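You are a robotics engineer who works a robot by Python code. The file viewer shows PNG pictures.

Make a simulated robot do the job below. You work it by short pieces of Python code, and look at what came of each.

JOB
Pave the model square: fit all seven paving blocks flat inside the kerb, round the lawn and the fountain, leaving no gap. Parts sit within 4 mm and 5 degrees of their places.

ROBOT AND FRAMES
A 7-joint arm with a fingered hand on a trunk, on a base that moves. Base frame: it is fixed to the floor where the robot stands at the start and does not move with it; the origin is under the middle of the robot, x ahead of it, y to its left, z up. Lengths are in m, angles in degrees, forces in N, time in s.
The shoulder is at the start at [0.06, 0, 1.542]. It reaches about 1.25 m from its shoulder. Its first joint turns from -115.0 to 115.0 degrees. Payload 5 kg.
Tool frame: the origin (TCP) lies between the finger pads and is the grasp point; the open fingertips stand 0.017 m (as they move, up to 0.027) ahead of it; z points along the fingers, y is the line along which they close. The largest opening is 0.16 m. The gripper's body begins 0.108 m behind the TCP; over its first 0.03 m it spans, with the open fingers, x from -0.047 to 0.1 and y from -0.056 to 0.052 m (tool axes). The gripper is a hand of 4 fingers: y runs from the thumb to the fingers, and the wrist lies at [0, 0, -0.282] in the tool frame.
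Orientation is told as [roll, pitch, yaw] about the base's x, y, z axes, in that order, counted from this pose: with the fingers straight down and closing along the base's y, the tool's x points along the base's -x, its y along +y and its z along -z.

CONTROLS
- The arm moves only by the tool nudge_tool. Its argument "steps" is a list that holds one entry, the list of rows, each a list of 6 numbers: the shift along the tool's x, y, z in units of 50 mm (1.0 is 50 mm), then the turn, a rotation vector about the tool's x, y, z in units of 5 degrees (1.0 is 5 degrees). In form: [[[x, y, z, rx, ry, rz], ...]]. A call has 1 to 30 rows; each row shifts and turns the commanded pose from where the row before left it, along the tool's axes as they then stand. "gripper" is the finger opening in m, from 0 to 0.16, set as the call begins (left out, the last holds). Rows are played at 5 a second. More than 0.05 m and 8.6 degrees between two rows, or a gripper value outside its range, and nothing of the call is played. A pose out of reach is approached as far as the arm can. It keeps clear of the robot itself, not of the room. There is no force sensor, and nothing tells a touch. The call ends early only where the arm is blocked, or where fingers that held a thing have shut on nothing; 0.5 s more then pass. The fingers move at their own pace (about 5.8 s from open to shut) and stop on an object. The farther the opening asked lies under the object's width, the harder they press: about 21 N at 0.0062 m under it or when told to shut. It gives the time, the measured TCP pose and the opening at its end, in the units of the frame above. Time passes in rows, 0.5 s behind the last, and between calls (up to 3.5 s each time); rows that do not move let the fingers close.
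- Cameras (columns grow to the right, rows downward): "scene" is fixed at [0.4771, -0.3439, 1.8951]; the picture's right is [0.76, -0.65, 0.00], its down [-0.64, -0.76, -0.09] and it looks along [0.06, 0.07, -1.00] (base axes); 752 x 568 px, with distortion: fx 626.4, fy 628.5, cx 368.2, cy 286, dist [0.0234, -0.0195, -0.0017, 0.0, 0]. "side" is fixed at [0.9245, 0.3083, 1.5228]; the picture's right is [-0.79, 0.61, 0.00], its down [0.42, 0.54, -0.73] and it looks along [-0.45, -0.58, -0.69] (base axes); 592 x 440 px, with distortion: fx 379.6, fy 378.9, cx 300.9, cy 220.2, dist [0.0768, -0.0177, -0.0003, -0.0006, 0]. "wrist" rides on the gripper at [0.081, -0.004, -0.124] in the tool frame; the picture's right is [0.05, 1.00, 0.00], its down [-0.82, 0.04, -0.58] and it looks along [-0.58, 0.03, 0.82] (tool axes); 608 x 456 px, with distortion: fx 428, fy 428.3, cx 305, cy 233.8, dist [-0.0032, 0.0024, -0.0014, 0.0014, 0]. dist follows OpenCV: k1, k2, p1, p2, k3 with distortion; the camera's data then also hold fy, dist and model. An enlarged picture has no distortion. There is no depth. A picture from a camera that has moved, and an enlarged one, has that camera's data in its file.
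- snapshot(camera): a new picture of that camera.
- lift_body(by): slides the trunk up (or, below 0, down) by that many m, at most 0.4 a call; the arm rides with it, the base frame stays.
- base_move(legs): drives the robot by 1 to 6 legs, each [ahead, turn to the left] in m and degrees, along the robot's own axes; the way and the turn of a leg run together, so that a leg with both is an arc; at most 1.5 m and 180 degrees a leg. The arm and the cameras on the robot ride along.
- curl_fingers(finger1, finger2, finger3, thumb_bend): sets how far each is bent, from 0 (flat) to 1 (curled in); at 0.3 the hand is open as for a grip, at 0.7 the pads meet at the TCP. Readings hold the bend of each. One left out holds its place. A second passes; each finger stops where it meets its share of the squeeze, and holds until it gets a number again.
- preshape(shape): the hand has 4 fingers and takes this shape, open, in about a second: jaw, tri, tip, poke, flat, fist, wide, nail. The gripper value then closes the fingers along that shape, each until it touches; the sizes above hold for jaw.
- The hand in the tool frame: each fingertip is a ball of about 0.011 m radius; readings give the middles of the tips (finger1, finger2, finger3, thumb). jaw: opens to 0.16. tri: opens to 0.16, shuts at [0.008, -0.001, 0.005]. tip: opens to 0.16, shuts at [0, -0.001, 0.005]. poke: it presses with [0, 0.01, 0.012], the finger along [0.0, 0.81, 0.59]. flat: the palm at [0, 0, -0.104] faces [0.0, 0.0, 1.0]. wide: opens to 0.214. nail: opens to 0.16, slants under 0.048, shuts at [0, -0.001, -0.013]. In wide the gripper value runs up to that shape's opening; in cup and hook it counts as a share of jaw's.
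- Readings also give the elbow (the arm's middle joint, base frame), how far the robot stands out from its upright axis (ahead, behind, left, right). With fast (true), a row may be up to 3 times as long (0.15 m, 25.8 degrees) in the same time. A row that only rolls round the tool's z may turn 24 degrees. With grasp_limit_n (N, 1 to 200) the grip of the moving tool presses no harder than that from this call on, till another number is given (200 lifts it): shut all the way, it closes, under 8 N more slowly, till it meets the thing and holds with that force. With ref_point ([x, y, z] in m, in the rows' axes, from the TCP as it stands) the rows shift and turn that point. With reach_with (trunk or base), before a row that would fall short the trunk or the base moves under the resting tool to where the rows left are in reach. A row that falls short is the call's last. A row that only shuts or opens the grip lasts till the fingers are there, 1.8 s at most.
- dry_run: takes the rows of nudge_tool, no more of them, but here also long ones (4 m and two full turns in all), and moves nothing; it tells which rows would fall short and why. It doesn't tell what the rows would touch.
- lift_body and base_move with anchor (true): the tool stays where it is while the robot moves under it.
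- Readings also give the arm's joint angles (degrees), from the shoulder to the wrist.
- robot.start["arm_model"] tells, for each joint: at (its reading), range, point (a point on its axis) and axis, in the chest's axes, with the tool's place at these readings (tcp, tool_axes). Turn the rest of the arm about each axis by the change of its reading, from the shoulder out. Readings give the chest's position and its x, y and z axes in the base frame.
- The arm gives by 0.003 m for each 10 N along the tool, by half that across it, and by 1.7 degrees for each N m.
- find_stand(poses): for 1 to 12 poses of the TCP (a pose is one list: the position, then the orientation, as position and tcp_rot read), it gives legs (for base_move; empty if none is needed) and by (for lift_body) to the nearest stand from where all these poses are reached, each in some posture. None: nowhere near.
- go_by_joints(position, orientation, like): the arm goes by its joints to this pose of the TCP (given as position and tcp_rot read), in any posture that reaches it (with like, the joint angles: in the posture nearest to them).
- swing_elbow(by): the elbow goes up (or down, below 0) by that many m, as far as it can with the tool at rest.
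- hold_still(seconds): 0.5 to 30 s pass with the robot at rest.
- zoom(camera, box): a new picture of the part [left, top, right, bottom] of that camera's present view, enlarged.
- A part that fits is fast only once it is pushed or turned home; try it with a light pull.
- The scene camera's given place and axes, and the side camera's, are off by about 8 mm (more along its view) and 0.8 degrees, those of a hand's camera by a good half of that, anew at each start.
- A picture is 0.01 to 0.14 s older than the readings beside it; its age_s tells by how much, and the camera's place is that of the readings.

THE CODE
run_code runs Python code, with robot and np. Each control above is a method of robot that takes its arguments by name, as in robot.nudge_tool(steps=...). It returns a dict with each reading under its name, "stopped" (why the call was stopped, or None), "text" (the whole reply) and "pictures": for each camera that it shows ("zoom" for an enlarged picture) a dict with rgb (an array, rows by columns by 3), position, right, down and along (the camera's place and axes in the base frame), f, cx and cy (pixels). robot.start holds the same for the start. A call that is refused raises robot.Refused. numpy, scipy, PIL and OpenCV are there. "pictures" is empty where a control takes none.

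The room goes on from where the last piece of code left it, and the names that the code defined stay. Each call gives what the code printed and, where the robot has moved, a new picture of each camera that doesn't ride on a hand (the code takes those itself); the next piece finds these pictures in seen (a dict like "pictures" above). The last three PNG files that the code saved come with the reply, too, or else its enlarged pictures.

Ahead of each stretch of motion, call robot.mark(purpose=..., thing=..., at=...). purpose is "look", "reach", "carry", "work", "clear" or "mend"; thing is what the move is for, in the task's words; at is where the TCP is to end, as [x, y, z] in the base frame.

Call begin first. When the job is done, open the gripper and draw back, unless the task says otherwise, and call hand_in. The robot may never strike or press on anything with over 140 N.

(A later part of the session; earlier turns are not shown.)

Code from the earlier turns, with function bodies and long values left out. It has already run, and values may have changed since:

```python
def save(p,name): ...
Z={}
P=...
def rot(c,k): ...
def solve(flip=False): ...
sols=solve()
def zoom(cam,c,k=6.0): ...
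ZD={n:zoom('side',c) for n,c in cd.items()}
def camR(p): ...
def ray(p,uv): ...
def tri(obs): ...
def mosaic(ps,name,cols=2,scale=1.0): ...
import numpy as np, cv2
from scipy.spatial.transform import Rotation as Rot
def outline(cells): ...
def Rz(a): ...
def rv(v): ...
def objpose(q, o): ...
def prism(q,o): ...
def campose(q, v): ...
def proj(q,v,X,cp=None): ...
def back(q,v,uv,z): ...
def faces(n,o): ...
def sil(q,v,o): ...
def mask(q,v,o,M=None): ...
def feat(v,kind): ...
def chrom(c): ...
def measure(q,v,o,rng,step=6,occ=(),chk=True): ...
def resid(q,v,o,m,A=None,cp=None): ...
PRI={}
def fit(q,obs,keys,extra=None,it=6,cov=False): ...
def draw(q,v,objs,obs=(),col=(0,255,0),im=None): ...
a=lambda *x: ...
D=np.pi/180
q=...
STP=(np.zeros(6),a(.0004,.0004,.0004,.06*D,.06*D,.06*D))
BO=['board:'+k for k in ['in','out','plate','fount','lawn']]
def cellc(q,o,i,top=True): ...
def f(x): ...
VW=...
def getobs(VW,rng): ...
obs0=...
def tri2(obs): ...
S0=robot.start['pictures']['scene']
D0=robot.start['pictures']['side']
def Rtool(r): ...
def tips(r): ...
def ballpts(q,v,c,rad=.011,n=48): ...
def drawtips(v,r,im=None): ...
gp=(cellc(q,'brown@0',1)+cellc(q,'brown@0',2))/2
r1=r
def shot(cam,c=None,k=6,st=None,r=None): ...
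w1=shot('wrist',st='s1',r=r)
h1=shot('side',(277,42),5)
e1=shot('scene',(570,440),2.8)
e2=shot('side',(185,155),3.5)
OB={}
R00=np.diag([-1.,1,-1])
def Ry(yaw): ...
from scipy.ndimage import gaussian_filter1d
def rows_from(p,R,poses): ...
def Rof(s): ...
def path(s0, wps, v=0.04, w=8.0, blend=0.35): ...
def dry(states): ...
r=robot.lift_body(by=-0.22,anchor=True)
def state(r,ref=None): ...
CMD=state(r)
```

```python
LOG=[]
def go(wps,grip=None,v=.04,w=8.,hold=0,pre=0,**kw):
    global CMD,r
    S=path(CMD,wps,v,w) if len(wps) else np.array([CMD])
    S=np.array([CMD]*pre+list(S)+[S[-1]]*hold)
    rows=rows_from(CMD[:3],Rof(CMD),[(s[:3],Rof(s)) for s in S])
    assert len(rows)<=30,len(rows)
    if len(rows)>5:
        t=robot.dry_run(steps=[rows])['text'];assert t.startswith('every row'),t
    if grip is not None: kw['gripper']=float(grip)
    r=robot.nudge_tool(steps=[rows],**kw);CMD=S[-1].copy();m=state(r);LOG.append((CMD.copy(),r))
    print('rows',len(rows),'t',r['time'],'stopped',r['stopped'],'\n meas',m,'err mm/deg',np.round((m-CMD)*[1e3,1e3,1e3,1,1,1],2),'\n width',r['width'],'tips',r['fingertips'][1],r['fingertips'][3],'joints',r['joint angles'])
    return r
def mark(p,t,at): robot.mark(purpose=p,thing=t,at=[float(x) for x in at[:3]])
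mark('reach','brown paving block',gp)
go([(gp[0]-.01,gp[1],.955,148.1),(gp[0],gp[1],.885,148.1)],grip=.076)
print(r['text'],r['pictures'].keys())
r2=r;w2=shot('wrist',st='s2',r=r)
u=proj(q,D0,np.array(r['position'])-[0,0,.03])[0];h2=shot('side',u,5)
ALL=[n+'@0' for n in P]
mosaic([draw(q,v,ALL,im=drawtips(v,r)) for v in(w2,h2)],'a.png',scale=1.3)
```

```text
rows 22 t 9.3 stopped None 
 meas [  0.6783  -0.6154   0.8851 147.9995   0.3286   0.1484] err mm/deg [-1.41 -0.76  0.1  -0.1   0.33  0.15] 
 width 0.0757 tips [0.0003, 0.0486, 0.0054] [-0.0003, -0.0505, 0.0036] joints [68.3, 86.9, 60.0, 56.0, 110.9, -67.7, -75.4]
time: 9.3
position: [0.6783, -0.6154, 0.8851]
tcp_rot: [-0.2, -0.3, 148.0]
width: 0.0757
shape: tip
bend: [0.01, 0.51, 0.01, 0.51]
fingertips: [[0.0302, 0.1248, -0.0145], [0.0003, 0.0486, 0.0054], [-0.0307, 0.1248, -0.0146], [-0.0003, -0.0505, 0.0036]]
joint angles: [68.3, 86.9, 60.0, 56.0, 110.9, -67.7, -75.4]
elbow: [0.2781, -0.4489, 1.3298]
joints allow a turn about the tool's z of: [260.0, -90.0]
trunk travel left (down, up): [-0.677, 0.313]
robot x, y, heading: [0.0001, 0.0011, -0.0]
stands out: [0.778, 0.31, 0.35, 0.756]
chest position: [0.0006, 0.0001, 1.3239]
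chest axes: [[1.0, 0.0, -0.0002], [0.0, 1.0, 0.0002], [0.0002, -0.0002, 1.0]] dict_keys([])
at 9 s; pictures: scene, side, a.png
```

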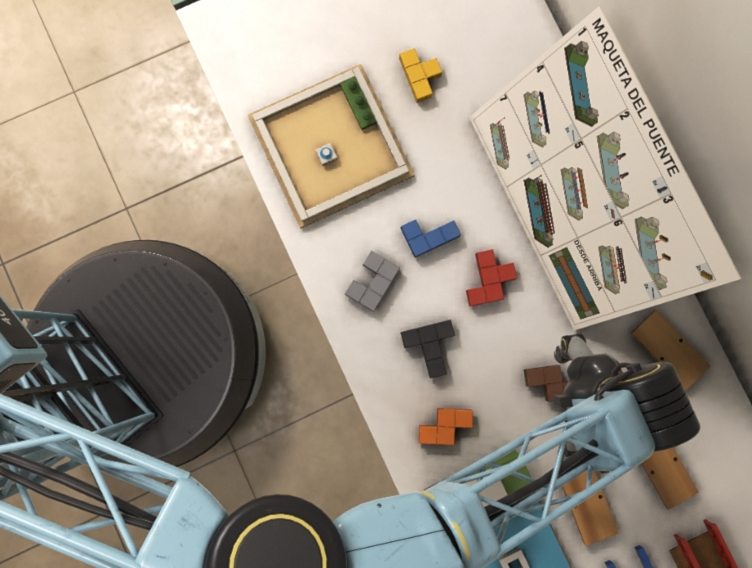

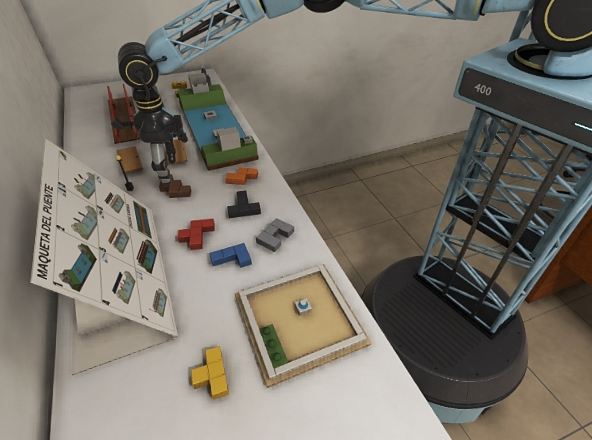

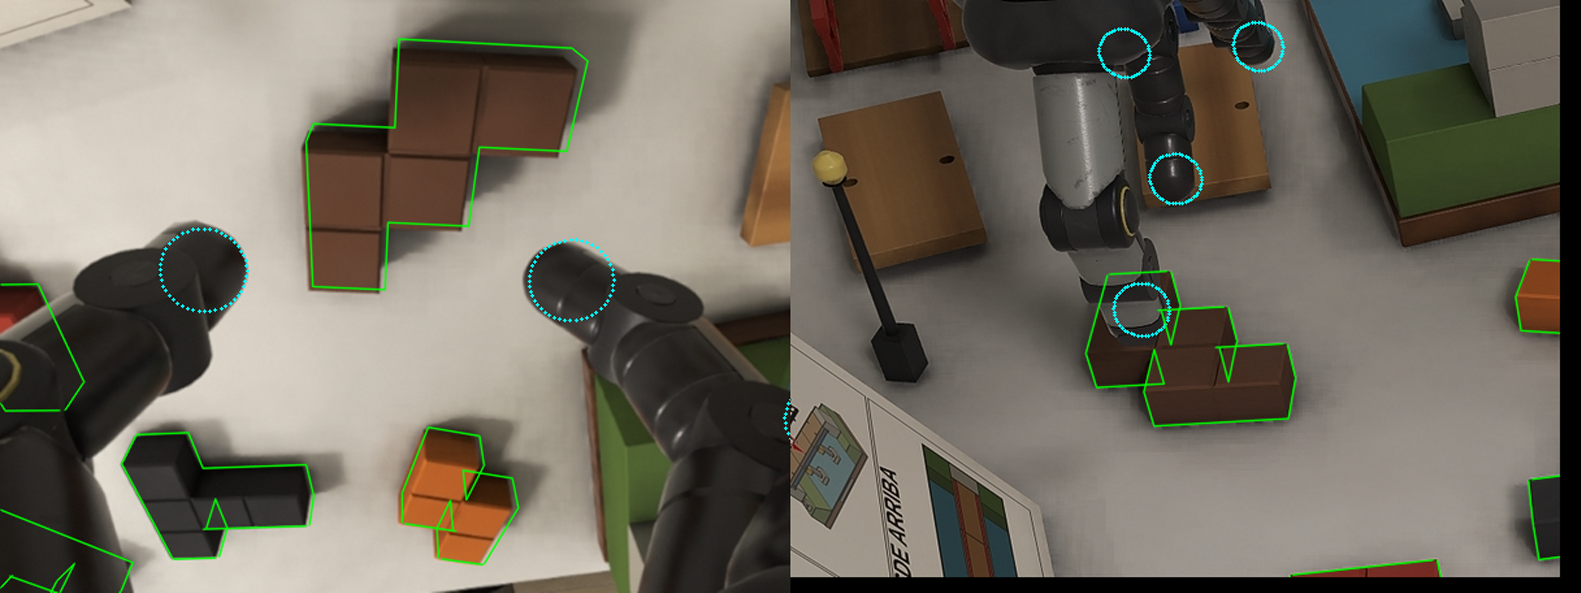

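```python
for v,rr in[(Z['w0'],robot.start),(w2,r2)]:
    R=Rtool(rr);print(R.T@(v['position']-rr['position']),Rot.from_matrix(R.T@camR(v)).as_rotvec()/D)
print(robot.snapshot(camera='wrist').keys())
def tipmeas(v,c,an0,an1,rad,rng=8):
    U=ballpts(q,v,c,rad,72);u0=proj(q,v,c)[0];I=feat(v,'rgb');out=[]
    for u in U:
        d=(u-u0)/np.linalg.norm(u-u0);an=np.arctan2(-d[1],d[0])/D
        if (an-an0)%360>(an1-an0)%360: continue
        s=np.arange(-rng,rng,.25);pts=(u+s[:,None]*d).astype(np.float32)
        pr=cv2.remap(I,pts[None,:,0],pts[None,:,1],cv2.INTER_CUBIC)[0].sum(1);g=np.gradient(gaussian_filter1d(pr,2));k=g.argmax()
        if g[k]>3: out.append(pts[k])
    return np.array(out)
def tipres(z,v,c,U,rad):
    R,t=campose(z,v);d=U@R.T
    return np.linalg.norm(np.cross(c-t,d),axis=1)-rad
q['rf']=a(.011);q['rt']=a(.0125);PRI['rf']=(a(.011),a(.0004));PRI['rt']=(a(.0125),a(.0006))
TM=[]
def addtip(v,rr,i,a0,a1,rng=8):
    k='rt' if i==3 else 'rf';c=tips(rr)[i];U=tipmeas(v,c,a0,a1,q[k][0],rng)
    TM.append((v,c,np.array([camR(v).T@ray(v,u)[1] for u in U]),k,U))
addtip(w2,r2,3,-40,100);addtip(w2,r2,1,80,215);addtip(w1,r1,1,100,200);addtip(w1,r1,3,-15,80)
addtip(h2,r2,1,190,350);addtip(h2,r2,2,230,360)
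for i in range(4): addtip(ZD['hand'],robot.start,i,200,350,10)
def extra(z): return np.concatenate([tipres(z,v,c,U,z[k][0])/(.0005*np.sqrt(len(U)/3)) for v,c,U,k,_ in TM])
for n in['brown','black','orange']:
    u=proj(q,w2,prism(q,n+'@0'));v=shot('wrist',(u.min(0)+u.max(0))/2,2 if n=='brown' else 3,st='s2',r=r2);VW.append((v,n+'@0'))
new=VW[-3:]
for rng in(16,6,3):
    obs=obs0+getobs(new,rng);e,sd=fit(q,obs,list(q),extra,it=4);print(e)
obs0=obs
for k in q: print(k,q[k],sd[k])
for v,c,U,k,_ in TM: print(v['cam'],k,len(U),np.round(tipres(q,v,c,U,q[k][0])[::4]*1000,1))
mosaic([draw(q,v,ALL,obs,im=drawtips(v,r)) for v in(w2,h2,new[0][0],new[1][0])],'a.png')
```

```text
[ 0.0808 -0.0054 -0.1256] [-28.1535 -26.6662  83.9558]
[ 0.0824 -0.004  -0.1238] [-28.1073 -26.6795  83.9891]
dict_keys(['stopped', 'text', 'taken', 'pictures'])
0.20033568001683816
0.20054030371901352
0.20107400563758004
z0 [0.8012] [0.0004]
p [0.0299] [0.]
g [0.0005] [0.]
h [0.0208] [0.0002]
c [0.0012] [0.0002]
ck [0.0012] [0.0003]
tp [0.0092] [0.0001]
hk [0.0106] [0.0003]
ai [0.0901] [0.0001]
ao [0.1037] [0.0001]
ap [0.1115] [0.0001]
af [0.0142] [0.]
fxy [-0.0146 -0.0148] [0.     0.0001]
hf [0.0146] [0.0003]
hl [0.0111] [0.0004]
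lxy [0.0603 0.0005] [0.0001 0.0001]
scene [-0.0058  0.0067 -0.0008 -0.0039  0.0137 -0.0057] [0.001  0.001  0.0008 0.0008 0.0009 0.0011]
side [-0.0031  0.0043 -0.0002 -0.0012  0.0036 -0.0065] [0.0014 0.0006 0.0009 0.0004 0.001  0.0007]
wrist [ 0.0032  0.0004  0.0021  0.0042 -0.0029  0.0037] [0.0004 0.0004 0.0005 0.001  0.0011 0.0012]
s0 [-0.0003  0.0002 -0.0004  0.0007  0.001  -0.0003] [0.0003 0.0004 0.0003 0.0009 0.0009 0.0008]
yellow@0 [ 0.8576 -0.0199 -0.3329] [0.0008 0.0007 0.002 ]
blue@0 [ 0.6618 -0.2563 -0.2572] [0.0005 0.0004 0.0022]
gray@0 [ 0.5759 -0.2559 -1.2414] [0.0005 0.0004 0.0024]
red@0 [ 0.7025 -0.3636 -0.4925] [0.0004 0.0004 0.0019]
black@0 [ 0.5402 -0.3975 -0.451 ] [0.0004 0.0003 0.0017]
orange@0 [ 0.4774 -0.5186 -0.7469] [0.0003 0.0002 0.0017]
brown@0 [ 0.6603 -0.5848 -0.5605] [0.0002 0.0003 0.0016]
board [ 0.6515 -0.0474 -0.2574] [0.0007 0.0005 0.0012]
s1 [-0.0001 -0.0001 -0.0001 -0.0005  0.      0.0009] [0.0003 0.0003 0.0003 0.001  0.001  0.001 ]
s2 [-0.0004  0.0003  0.0005  0.0006  0.0006 -0.0008] [0.0003 0.0003 0.0003 0.0009 0.0009 0.0008]
rf [0.0106] [0.0002]
rt [0.0129] [0.0003]
wrist rt 28 [ 0.7  0.3  0.5  0.3  0.1 -0.  -0.6]
wrist rf 27 [ 0.2  0.1  0.2 -0.1  0.3 -0.4 -0. ]
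wrist rf 21 [ 0.5 -0.  -0.8 -1.2 -1.1  0.4]
wrist rt 19 [ 1.3  2.2 -0.5 -0.5 -0.6]
side rf 32 [ 0.5  0.7  0.4  0.6  0.9  0.7 -0.1 -0.4]
side rf 26 [-0.5 -0.4 -0.3 -0.5 -0.7 -0.7 -0.6]
side rf 31 [-0.4  0.4  0.8  0.3  0.  -0.7 -0.5  0.1]
side rf 31 [-0.3  0.7  0.9  0.4  0.1 -0.7 -0.5  0. ]
side rf 31 [-0.9  0.   0.6  0.4  0.2 -0.2 -0.1  0.6]
side rt 30 [-1.7 -1.5 -1.  -0.7 -0.1  0.3  0.8  1.1]
at 9 s; pictures: a.png
```

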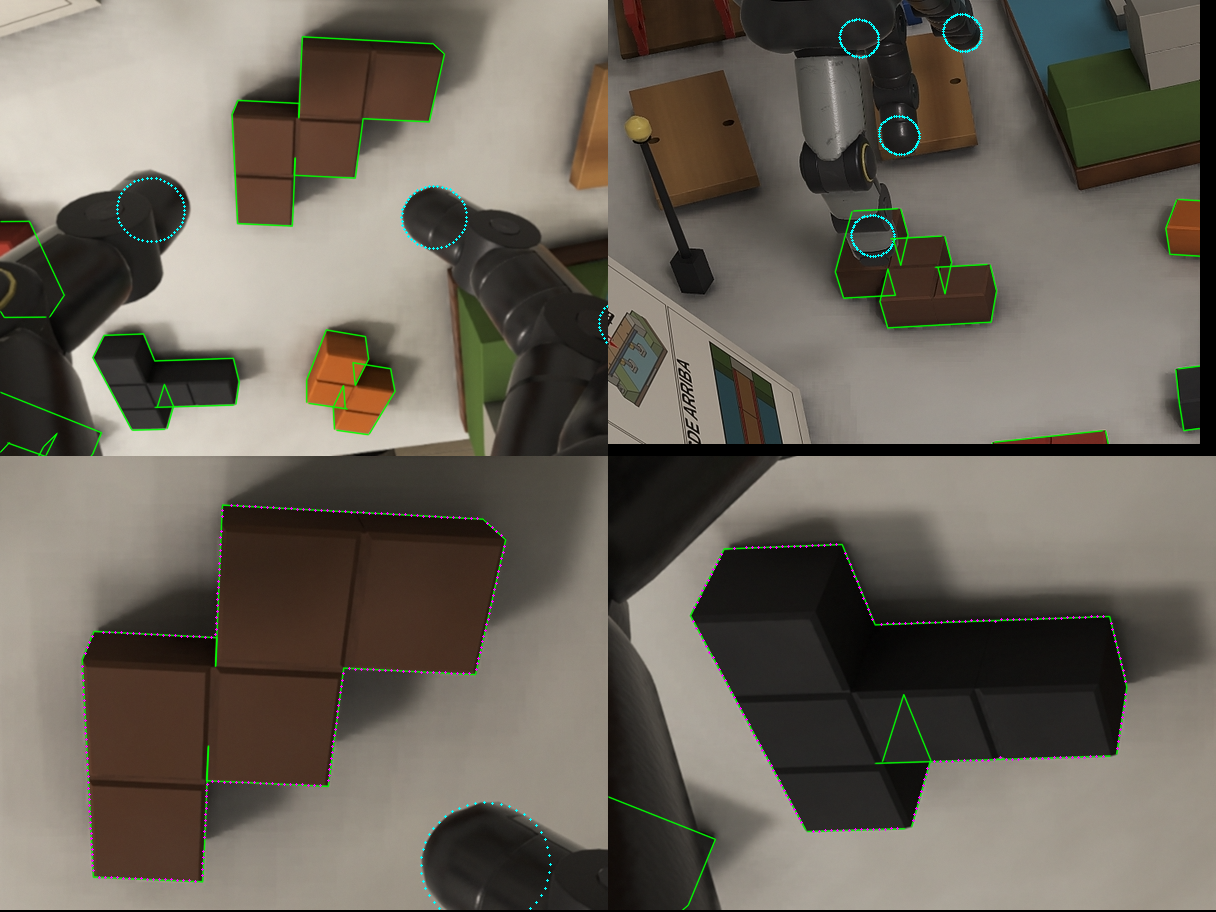

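```python
RC=Rot.from_rotvec(a(-28.13,-26.673,83.972)*D).as_matrix();TC=a(.0814,-.0044,-.1244)
def fixw(v):
    v.setdefault('pos_given',np.array(v['position']));v['position']=v['tcp']+camR(v)@RC.T@TC;return v
for v in [x[0] for x in VW]+[x[0] for x in TM]:
    if v['cam']=='wrist': fixw(v)
_shot=shot
def shot(cam,c=None,k=6,st=None,r=None):
    v=_shot(cam,c,k,st,r);return fixw(v) if cam=='wrist' else v
e,sd=fit(q,obs0,list(q),extra,it=4)
for k in ['z0','p','h','wrist','s0','s2','brown@0','board']: print(k,q[k])
def local(o,c,rr,z=0):
    R,t=objpose(q,o);return t+R@a(c*q['p'][0],-rr*q['p'][0],z)
g=local('brown@0',1.04,.5,.020);yaw=q['brown@0'][2]/D+180
err=state(r)-CMD
T=np.r_[g,yaw,0,0];print(T)
mark('reach','brown paving block',g)
go([T-.5*err],v=.02)
r3=r;w3=shot('wrist',st='s3',r=r);print(w3['pos_given']-w3['position'],'to target',state(r)-T)
h3=shot('side',proj(q,D0,g)[0],6)
mosaic([draw(q,v,ALL,im=drawtips(v,r)) for v in(w3,h3)],'a.png',scale=1.3)
```

```text
z0 [0.8014]
p [0.0298]
h [0.0208]
wrist [ 0.0029  0.0006  0.0019  0.0035 -0.0031  0.0037]
s0 [ 0.      0.0001 -0.0001  0.0007  0.0004 -0.0005]
s2 [-0.     -0.0005 -0.0003  0.0002  0.0002 -0.0006]
brown@0 [ 0.6601 -0.5845 -0.5604]
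board [ 0.6512 -0.0474 -0.2572]
[  0.6785  -0.6136   0.8214 147.8923   0.       0.    ]
rows 5 t 10.7 stopped None 
 meas [  0.6793  -0.614    0.8195 148.0003   0.0636  -0.2756] err mm/deg [ 0.14 -0.78 -1.89  0.06  0.23 -0.2 ] 
 width 0.0757 tips [0.0003, 0.0486, 0.0054] [-0.0003, -0.0505, 0.0036] joints [66.9, 91.5, 58.6, 52.9, 109.1, -64.2, -76.0]
[-0.0003  0.0011  0.0005] to target [ 0.0008 -0.0004 -0.0019  0.1081  0.0636 -0.2756]
at 11 s; pictures: scene, side, a.png
```

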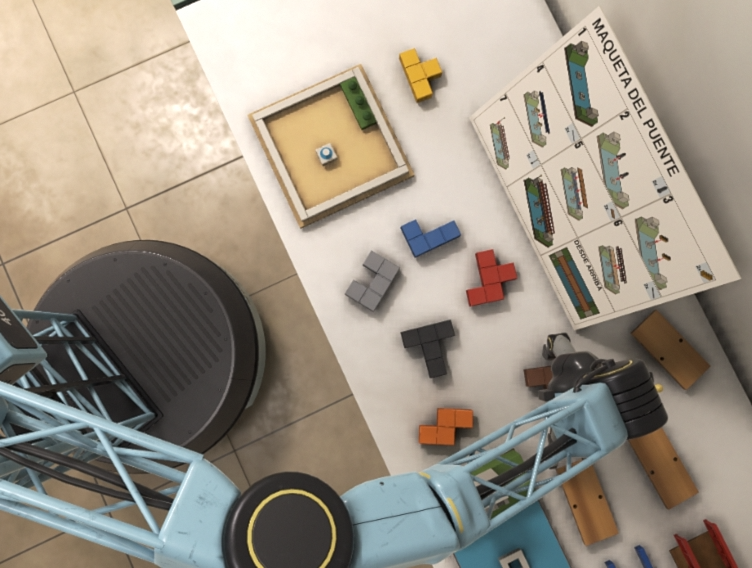

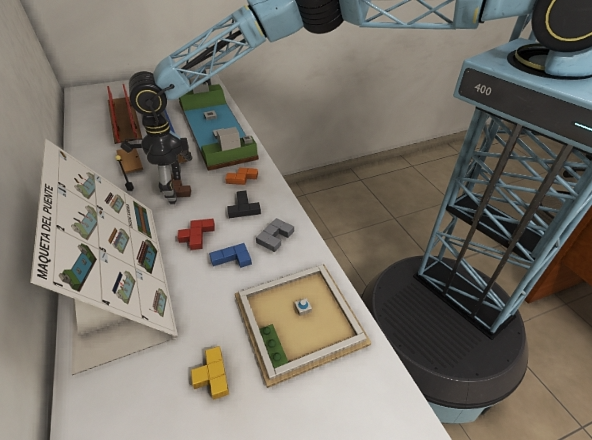

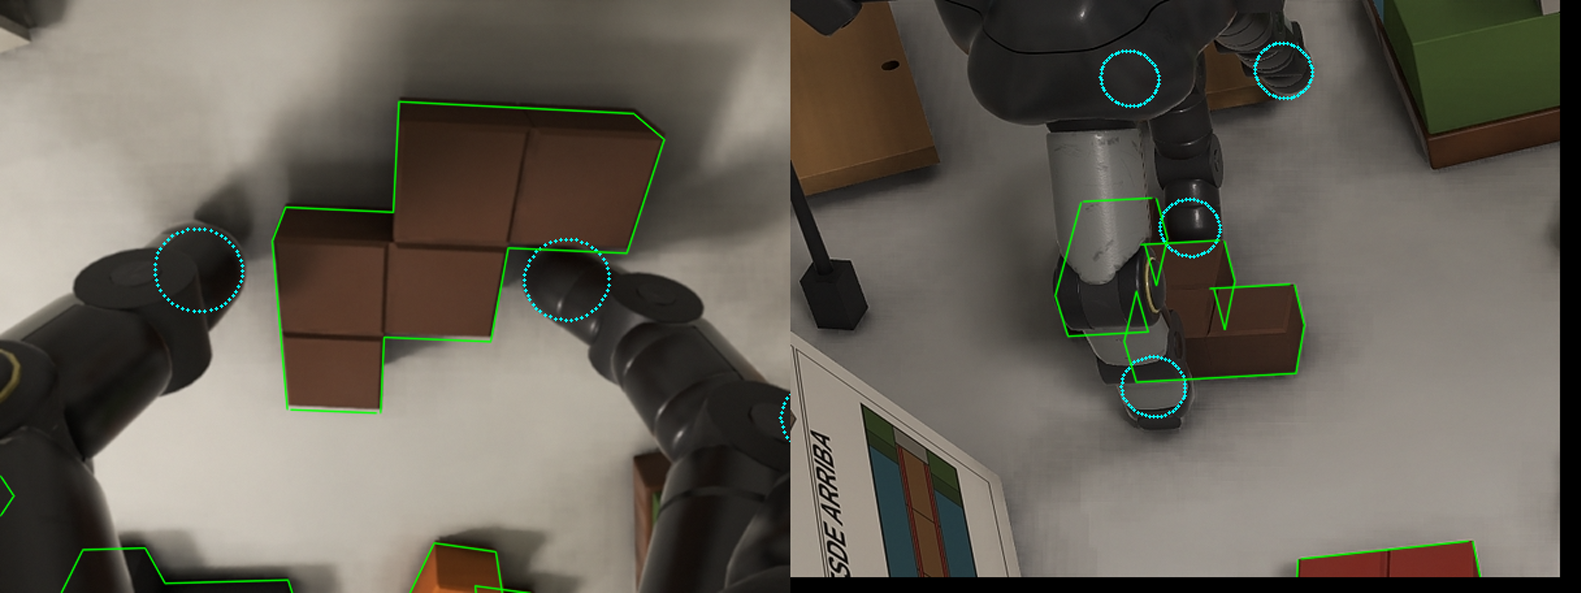

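```python
STP=(np.zeros(6),a(.0006,.0006,.0006,.08*D,.08*D,.08*D))
for k in list(PRI):
    if k[0]=='s' and k[1:].isdigit(): PRI[k]=STP
def handmask(v,rr):
    # fingers as chains of balls, in the picture
    M=np.zeros(v['rgb'].shape[:2],np.uint8);R=Rtool(rr);p=np.array(rr['position']);F=np.array(rr['fingertips'])
    ch=[]
    for i in range(4):
        t=F[i];sg=-1 if i==3 else 1;rad=.0135 if i==3 else .0115
        if i in(1,3): pts=[(t,rad),(t+[0,sg*.016,-.021],rad+.006),(t*[1,.5,1]+[0,sg*.055,-.05],rad+.012),(a(0,sg*.035,-.11),rad+.014)]
        else: pts=[(t,rad+.002),(a(t[0],.04,-.11),rad+.008)]
        ch.append(pts)
    if v['cam']!='wrist': ch.append([(a(0,0,-.14),.065),(a(0,0,-.3),.06)]);ch.append([(a(0,0,-.14),.03),(a(.085,0,-.13),.03)])
    Rc,tc=campose(q,v)
    for pts in ch:
        for (c0,r0),(c1,r1_) in zip(pts,pts[1:]):
            for s in np.linspace(0,1,7):
                c=p+R@(c0+(c1-c0)*s);rad=r0+(r1_-r0)*s
                if (c-tc)@Rc[:,2]<rad*1.3: continue
                cv2.fillPoly(M,[np.round(np.clip(ballpts(q,v,c,rad,24),-2e4,2e4)).astype(np.int32)],1)
    return M
w3['hide']=handmask(w3,r3)
for rng in(6,3):
    o=getobs([(w3,'brown@0')],rng);e,sd=fit(q,obs0+o,list(q),extra,it=3)
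obs0+=o
for k in ['z0','p','g','h','wrist','s0','s2','s3','brown@0','board']: print(k,q[k])
go([],grip=.045,grasp_limit_n=16)
r4=r;w4=shot('wrist',st='s4',r=r);w4['hide']=handmask(w4,r)
def six(o):
    R,t=objpose(q,o);return pose6(R,t)
def pose6(R,t,ref=None):
    z=R[:,2];ax=np.cross([0,0,1],z);ax=ax*np.arcsin(np.linalg.norm(ax))/(np.linalg.norm(ax)+1e-12);M=rv(ax).T@R
    return a(t[0],t[1],np.arctan2(M[1,0],M[0,0]),t[2],ax[0],ax[1])
def toolpose(v):
    e=q[v['st']];return rv(e[3:])@camR(v)@RC.T,v['tcp']+e[:3]
def inhand(o,v):
    R,t=objpose(q,o);Rt,tt=toolpose(v);return Rt.T@R,Rt.T@(t-tt)
q['brown@g']=six('brown@0')
for rng in(10,5,3):
    o=getobs([(w4,'brown@g')],rng);e,sd=fit(q,o,['brown@g'],it=4)
print(e,(q['brown@g']-six('brown@0'))*[1e3,1e3,1/D,1e3,1/D,1/D])
def show(v,objs,o=()):
    im=draw(q,v,objs,o)
    if 'hide' in v:
        cv2.drawContours(im,cv2.findContours(v['hide'],cv2.RETR_LIST,cv2.CHAIN_APPROX_NONE)[0],-1,(0,255,255),1)
    return im
mosaic([show(w4,['brown@g'],o)],'a.png',1,1.5)
```

```text
z0 [0.8014]
p [0.0298]
g [0.0005]
h [0.0208]
wrist [ 0.0028  0.0008  0.0018  0.0034 -0.0032  0.0037]
s0 [-0.0001  0.0002 -0.0003  0.0009  0.0006 -0.0008]
s2 [ 0.0002 -0.0008 -0.0006  0.0001  0.0001 -0.001 ]
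s3 [-0.0004  0.0004  0.0005  0.0002  0.0002 -0.0001]
brown@0 [ 0.6602 -0.5846 -0.5607]
board [ 0.6515 -0.0474 -0.2576]
rows 1 t 12.7 stopped None 
 meas [  0.6797  -0.6123   0.8213 148.0003   0.0636  -0.2756] err mm/deg [ 0.54  0.92 -0.09  0.06  0.23 -0.2 ] 
 width 0.0544 tips [0.0004, 0.0364, 0.0062] [-0.0001, -0.0405, 0.0038] joints [66.9, 91.5, 58.6, 52.9, 109.1, -64.3, -76.0]
0.15582493460532504 [ 1.3437  2.1844 -0.1892  2.1457  0.6422 -0.1154]
at 13 s; pictures: scene, side, a.png
```

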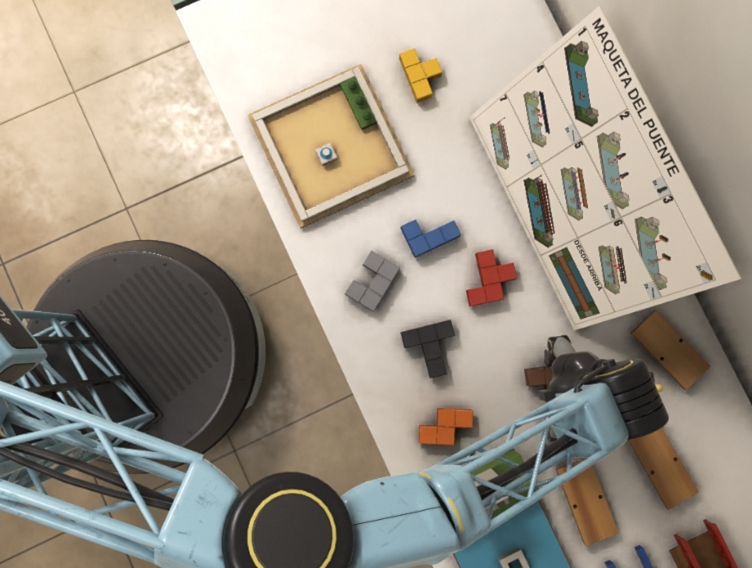

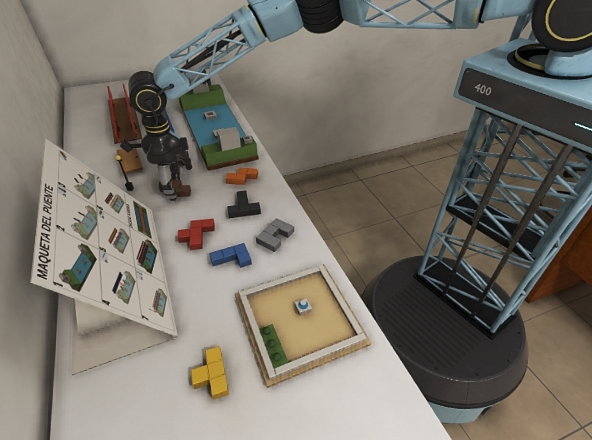

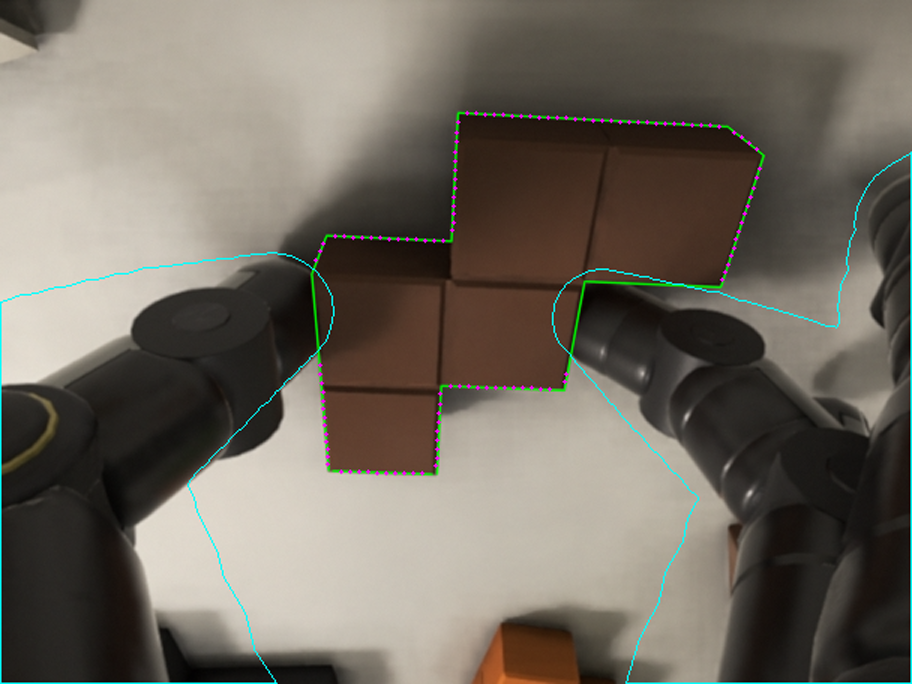

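```python
print(r['fingertips'],r['bend'],w4['pos_given']-w4['position'])
STP=(np.zeros(6),a(.0008,.0008,.0008,.08*D,.08*D,.08*D))
SOL=sols[0]
def target(n,dx=0,dy=0,dz=0):
    k,_,c,rr,_=SOL[n];R,t=objpose(q,'board');p=q['p'][0]
    return R@Rz(-k*np.pi/2),t+R@a((c-2.5)*p+dx,-(rr-2.5)*p+dy,q['tp'][0]+dz)
def st_of(R,t,ref):
    x=pose6(R@R00.T,t);y=x[2]/D;return a(*t,ref+(y-ref+180)%360-180,x[4]/D,x[5]/D)
def toolfor(n,H,ref,**k):
    R,t=target(n,**k);Rt=R@H[0].T;return st_of(Rt,t-Rt@H[1],ref)
H=inhand('brown@g',w4);T=toolfor('brown',H,-15);print(T)
up=lambda s,dz: s+a(0,0,dz,0,0,0)
mark('carry','brown paving block',T)
go([up(CMD,.085),up(T,.075),up(T,.026)])
NS=[4]
def station():
    NS[0]+=1;st='s%d'%NS[0]
    v=_shot('wrist',None,1,st,r);g=np.array(v['position'])-camR(v)@RC.T@TC
    rr=dict(r);rr['position']=(np.array(r['position'])+g+CMD[:3])/3
    v['tcp']=rr['position'];fixw(v);v['rr']=rr;v['hide']=handmask(v,rr);return v
def sub(v0,cam,c,k):
    v=shot(cam,c,k,v0['st'],v0['rr']);v['hide']=handmask(v,v0['rr']);return v
w5=station()
def held(n,v,H):
    Rt,tt=toolpose(v);q[n+'@h']=pose6(Rt@H[0],tt+Rt@H[1])
held('brown',w5,H)
d5=sub(w5,'side',proj(q,D0,T[:3])[0],4.5);c5=sub(w5,'scene',proj(q,S0,T[:3])[0],4.5)
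mosaic([show(v,['brown@h']+BO) for v in(w5,d5,c5)],'a.png')
```

```text
[[0.0306, 0.0994, 0.0025], [0.0004, 0.0364, 0.0062], [-0.0299, 0.0993, 0.0027], [-0.0001, -0.0405, 0.0038]] [0.23, 0.57, 0.23, 0.56] [-0.     -0.0003 -0.0008]
[  0.5993  -0.064    0.8287 -14.4939   0.5465   0.3503]
rows 26 t 18.5 stopped None 
 meas [  0.5995  -0.0639   0.8558 -14.2018   0.4625   0.605 ] err mm/deg [ 0.15  0.15  1.13  0.29 -0.08  0.25] 
 width 0.0543 tips [0.0004, 0.0364, 0.0062] [0.0001, -0.0391, 0.0049] joints [34.5, 60.1, 32.1, 117.0, 105.1, -28.3, 160.5]
at 18 s; pictures: scene, side, a.png
```

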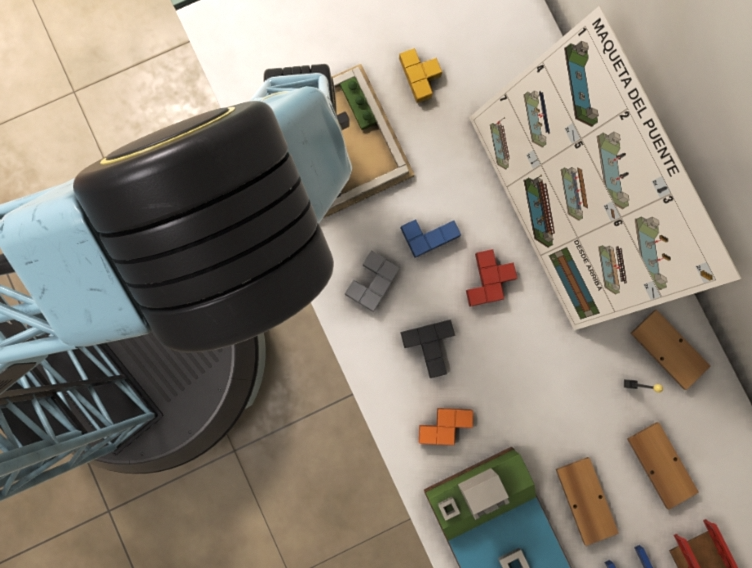

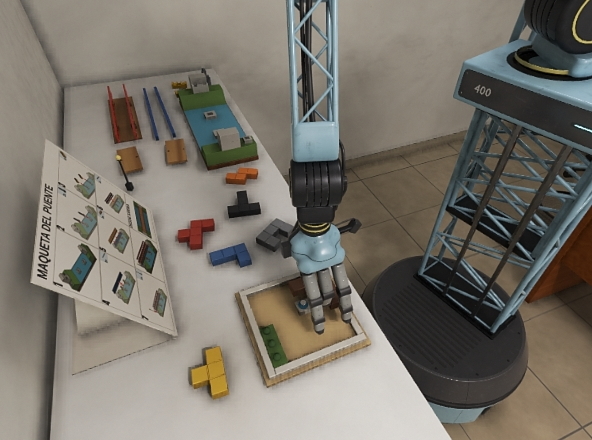

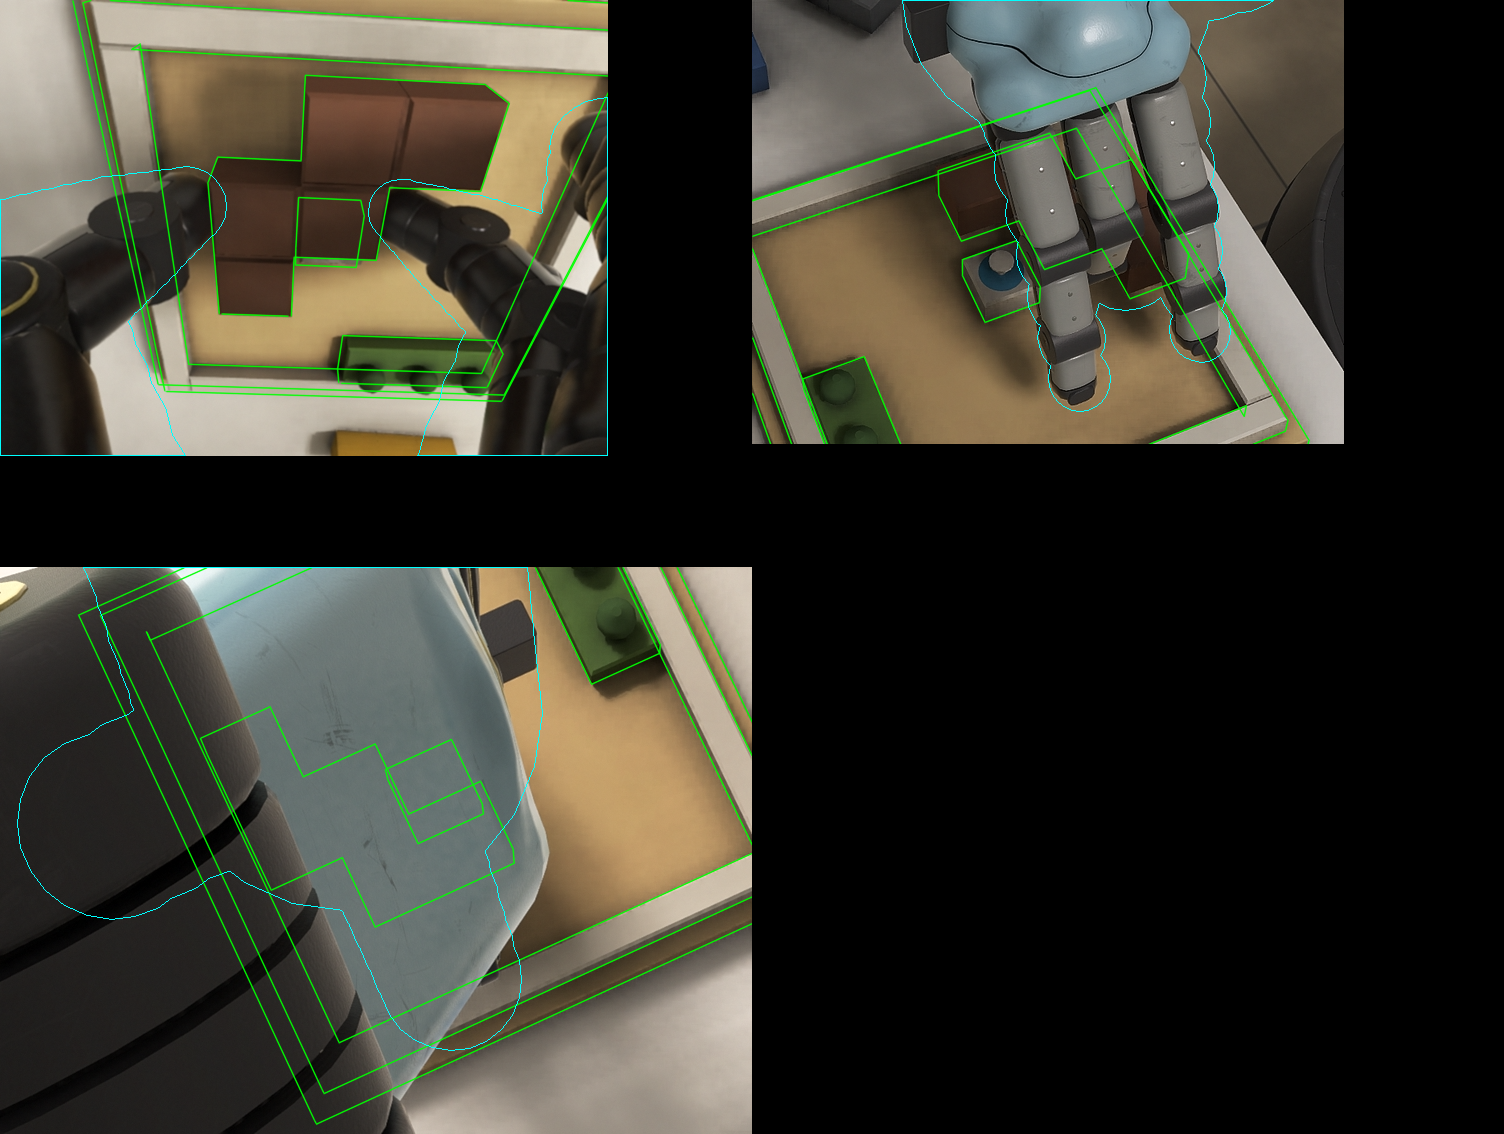

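```python
print(r['fingertips'],r['bend'])
vs=[w5,sub(w5,'wrist',(230,115),2),sub(w5,'wrist',(440,115),2),sub(w5,'wrist',(300,300),2),d5]
for v in vs: v['occ']=['brown@h']
BK=['board:in','board:out','board:plate','board:lawn']
new=[(v,o) for v in vs[:4] for o in BK+['brown@h']]+[(d5,'brown@h')]
for rng in(10,5,3):
    o=getobs(new,rng);e,sd=fit(q,obs0+o,[k for k in q if k!='brown@g'],extra,it=3)
for k in ['z0','p','g','h','tp','hk','ai','ao','ck','wrist','s0','s2','s3','s5','board','brown@h']: print(k,q[k],sd[k])
def rel(n,o=None,**k):
    # error of the block against its place, in the board's axes
    R,t=objpose(q,o or n+'@h');R1,t1=target(n,**k);Rb,_=objpose(q,'board');c=np.r_[np.mean(P[n],0)*[1,-1]*q['p'][0],0]
    return np.r_[Rb.T@(t+R@c-t1-R1@c)*1e3,Rb.T@Rot.from_matrix(R@R1.T).as_rotvec()/D]
print(rel('brown'))
mosaic([show(v,['brown@h']+BK,o) for v in vs[:4]],'a.png',scale=1.25)
```

```text
[[0.0298, 0.094, 0.0045], [0.0004, 0.0364, 0.0062], [-0.0299, 0.0941, 0.0044], [0.0001, -0.0391, 0.0049]] [0.27, 0.57, 0.27, 0.56]
z0 [0.8014] [0.0004]
p [0.0299] [0.]
g [0.0006] [0.]
h [0.0208] [0.0002]
tp [0.0092] [0.0001]
hk [0.0108] [0.0002]
ai [0.09] [0.0001]
ao [0.1036] [0.0001]
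ck [0.0013] [0.0002]
wrist [ 0.0029  0.001   0.0018  0.0035 -0.0031  0.0033] [0.0004 0.0004 0.0005 0.001  0.001  0.0011]
s0 [-0.0002  0.     -0.0003  0.0009  0.0006 -0.0009] [0.0004 0.0005 0.0004 0.001  0.001  0.0009]
s2 [ 0.0002 -0.0008 -0.0006 -0.      0.0002 -0.001 ] [0.0004 0.0003 0.0003 0.001  0.001  0.0008]
s3 [-0.0004  0.0004  0.0005  0.0002  0.0002 -0.0001] [0.0004 0.0003 0.0004 0.0014 0.0014 0.0013]
s5 [ 0.0004  0.0005  0.0003 -0.0001  0.0001  0.0002] [0.0006 0.0005 0.0004 0.001  0.0011 0.0009]
board [ 0.6512 -0.0476 -0.2573] [0.0006 0.0004 0.0009]
brown@h [ 0.6263 -0.0861  2.8879  0.8381 -0.0031 -0.004 ] [0.0005 0.0004 0.0018 0.0005 0.0046 0.0047]
[ 0.5814  1.0657 27.2264 -0.1158 -0.2672  0.205 ]
at 18 s; pictures: a.png
```

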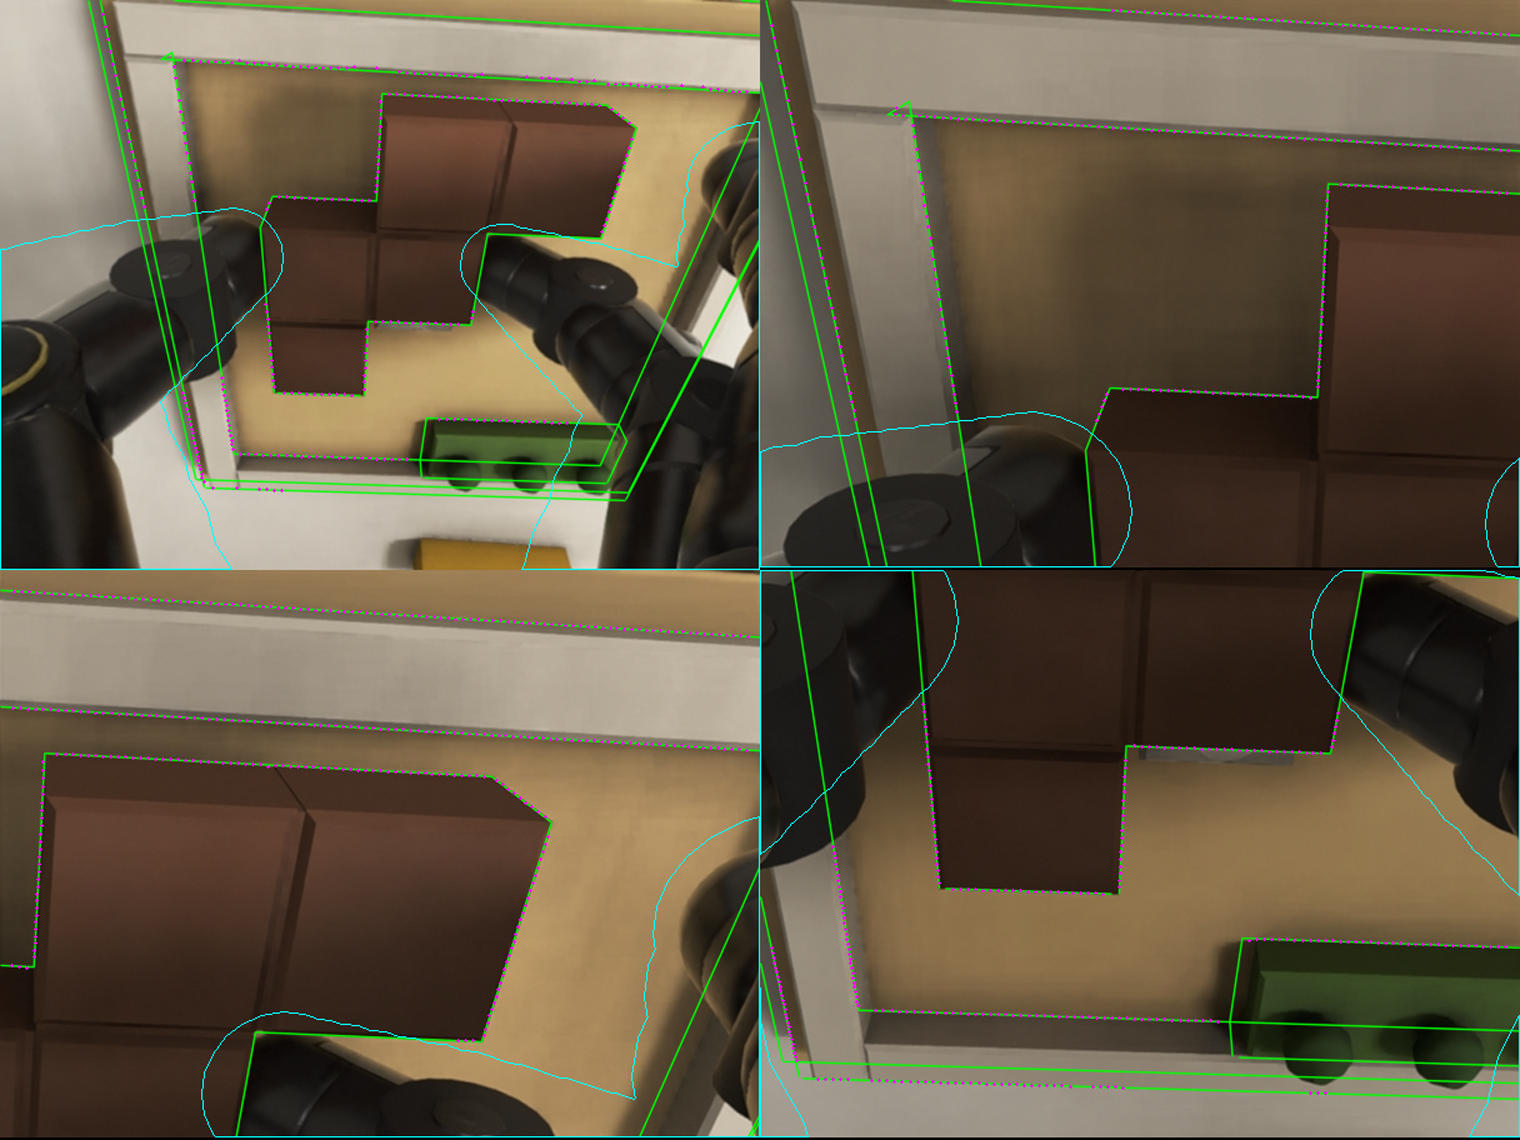

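```python
obs0+=[x for x in o if x[1].startswith('board')]
def corr(n,dz,dx=0,dy=0,tilt=True):
    # new command that brings the held block to dz over its place
    R,t=objpose(q,n+'@h');R1,t1=target(n,dx,dy,dz);c=np.r_[np.mean(P[n],0)*[1,-1]*q['p'][0],0]
    w=Rot.from_matrix(R1@R.T).as_rotvec()
    if not tilt: w[:2]=0
    dR=rv(w);tt=toolpose(VS)[1]
    new=t1+R1@c+dR@(tt-(t+R@c))
    return st_of(dR@Rof(CMD),CMD[:3]+new-tt,CMD[3])
PL=[]
def look(n,H,rngs=(10,5,3),pic=True):
    global VS,OBS,VV
    VS=v=station();held(n,v,H);o=n+'@h'
    u=proj(q,v,prism(q,o));c=(u.min(0)+u.max(0))/2
    VV=vs=[v,sub(v,'wrist',(190,115),2),sub(v,'wrist',(440,115),2),sub(v,'wrist',(305,300),2),sub(v,'side',proj(q,D0,prism(q,o).mean(0))[0],5.5)]
    for x in vs: x['occ']=[o]+PL
    for rng in rngs:
        OBS=getobs([(x,b) for x in vs[1:4] for b in BK+['board:fount']],rng)
        for x in vs:
            m=measure(q,x,o,rng if x['cam']=='wrist' else min(rng,6))
            if m is not None: OBS.append((x,o,m))
        e,sd=fit(q,OBS,[o,v['st']],it=4)
    print('fit',round(e,2),'station',q[v['st']]*[1e3,1e3,1e3,1/D,1/D,1/D],'true-cmd',(toolpose(v)[1]-CMD[:3])*1e3,'\nrel',rel(n),'bend',r['bend'])
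    if pic: mosaic([show(x,[o]+BO+PL,OBS) for x in vs[1:]],'a.png')
    return inhand(o,v)
VS=w5;H=inhand('brown@h',w5)
go([corr('brown',.017,dx=-.0001,dy=-.0002,tilt=False)],v=.01)
H=look('brown',H)
```

```text
rows 3 t 19.3 stopped None 
 meas [  0.5978  -0.0644   0.8445 -14.5018   0.4657   0.6026] err mm/deg [-0.53  0.71  0.06  0.2  -0.08  0.25] 
 width 0.0543 tips [0.0004, 0.0364, 0.0062] [0.0001, -0.0391, 0.0049] joints [33.7, 61.0, 31.0, 116.6, 103.8, -27.4, 162.1]
fit 0.17 station [-0.4714  1.0666 -0.3559  0.0742 -0.0001 -0.0518] true-cmd [-0.3426  1.9977  0.137 ] 
rel [-1.2663  1.0012 16.0021 -0.0546 -0.1897 -0.1834] bend [0.27, 0.57, 0.27, 0.56]
at 19 s; pictures: scene, side, a.png
```

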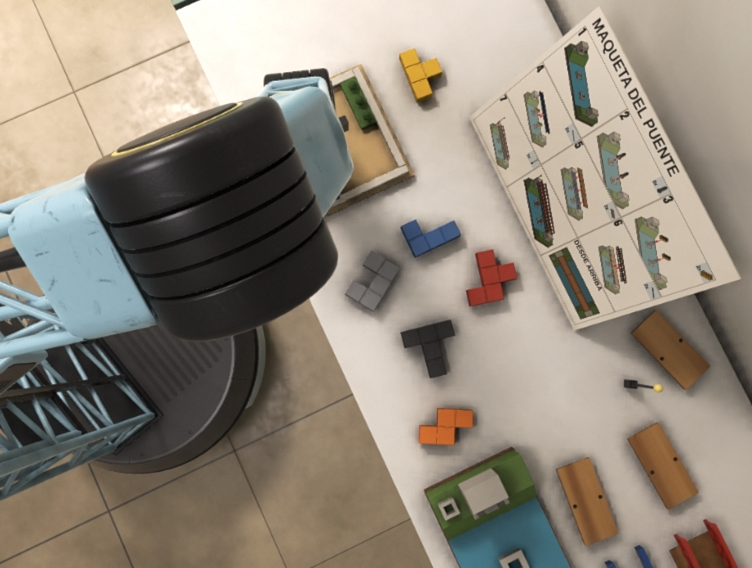

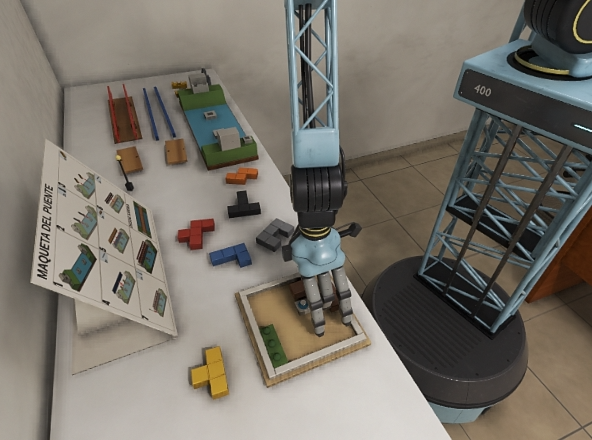

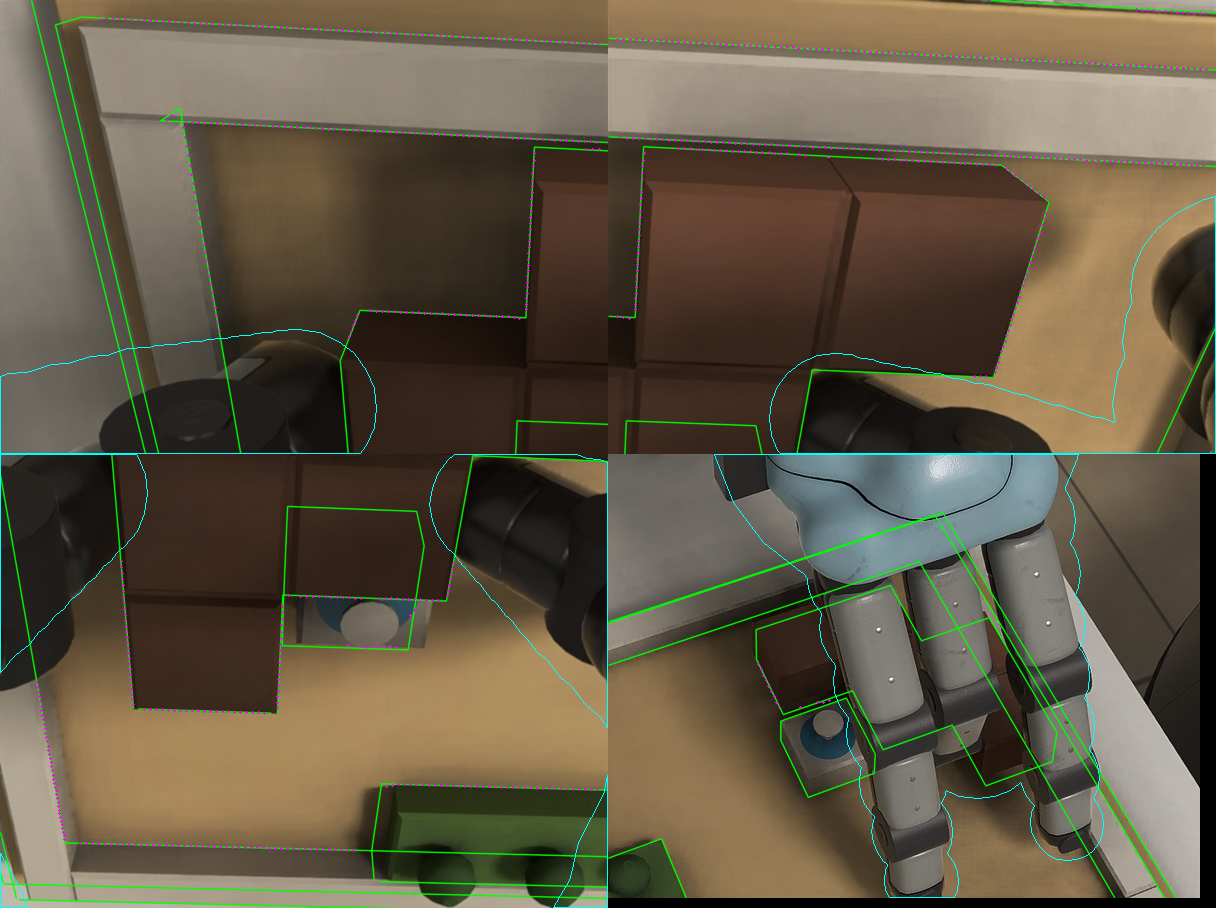

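```python
for x in VV: print(x['age_s'],x['f'],x['cx'],x['cy'],x.get('pos_given'),x['right'],x['along'])
x1=sub(VS,'wrist',(305,300),2);x2=sub(VS,'wrist',None,1)
print(x1['age_s'],x1['pos_given'],x1['right'])
mosaic([show(x,['brown@h']+BO) for x in(VV[3],x1,VV[0],x2)],'a.png',scale=1.25)
mosaic([VV[3],x1],'b.png',scale=1.25)
```

```text
0.036 428.0 305.0 233.8 [ 0.5207 -0.0475  0.9712] [0.2024 0.9793 0.005 ] [ 0.5566 -0.1108 -0.8233]
0.036 853.0 534.1 463.3 [ 0.5207 -0.0475  0.9712] [0.2024 0.9793 0.005 ] [ 0.5566 -0.1108 -0.8233]
0.036 854.0 35.3 463.3 [ 0.5207 -0.0475  0.9712] [0.2024 0.9793 0.005 ] [ 0.5566 -0.1108 -0.8233]
0.036 851.2 304.5 94.8 [ 0.5207 -0.0475  0.9712] [0.2024 0.9793 0.005 ] [ 0.5566 -0.1108 -0.8233]
0.043 2086.3 207.8 -182.2 None [-0.7904  0.6126  0.    ] [-0.4459 -0.5753 -0.6857]
0.036 [ 0.5207 -0.0475  0.9712] [0.2024 0.9793 0.005 ]
at 19 s; pictures: a.png, b.png
```

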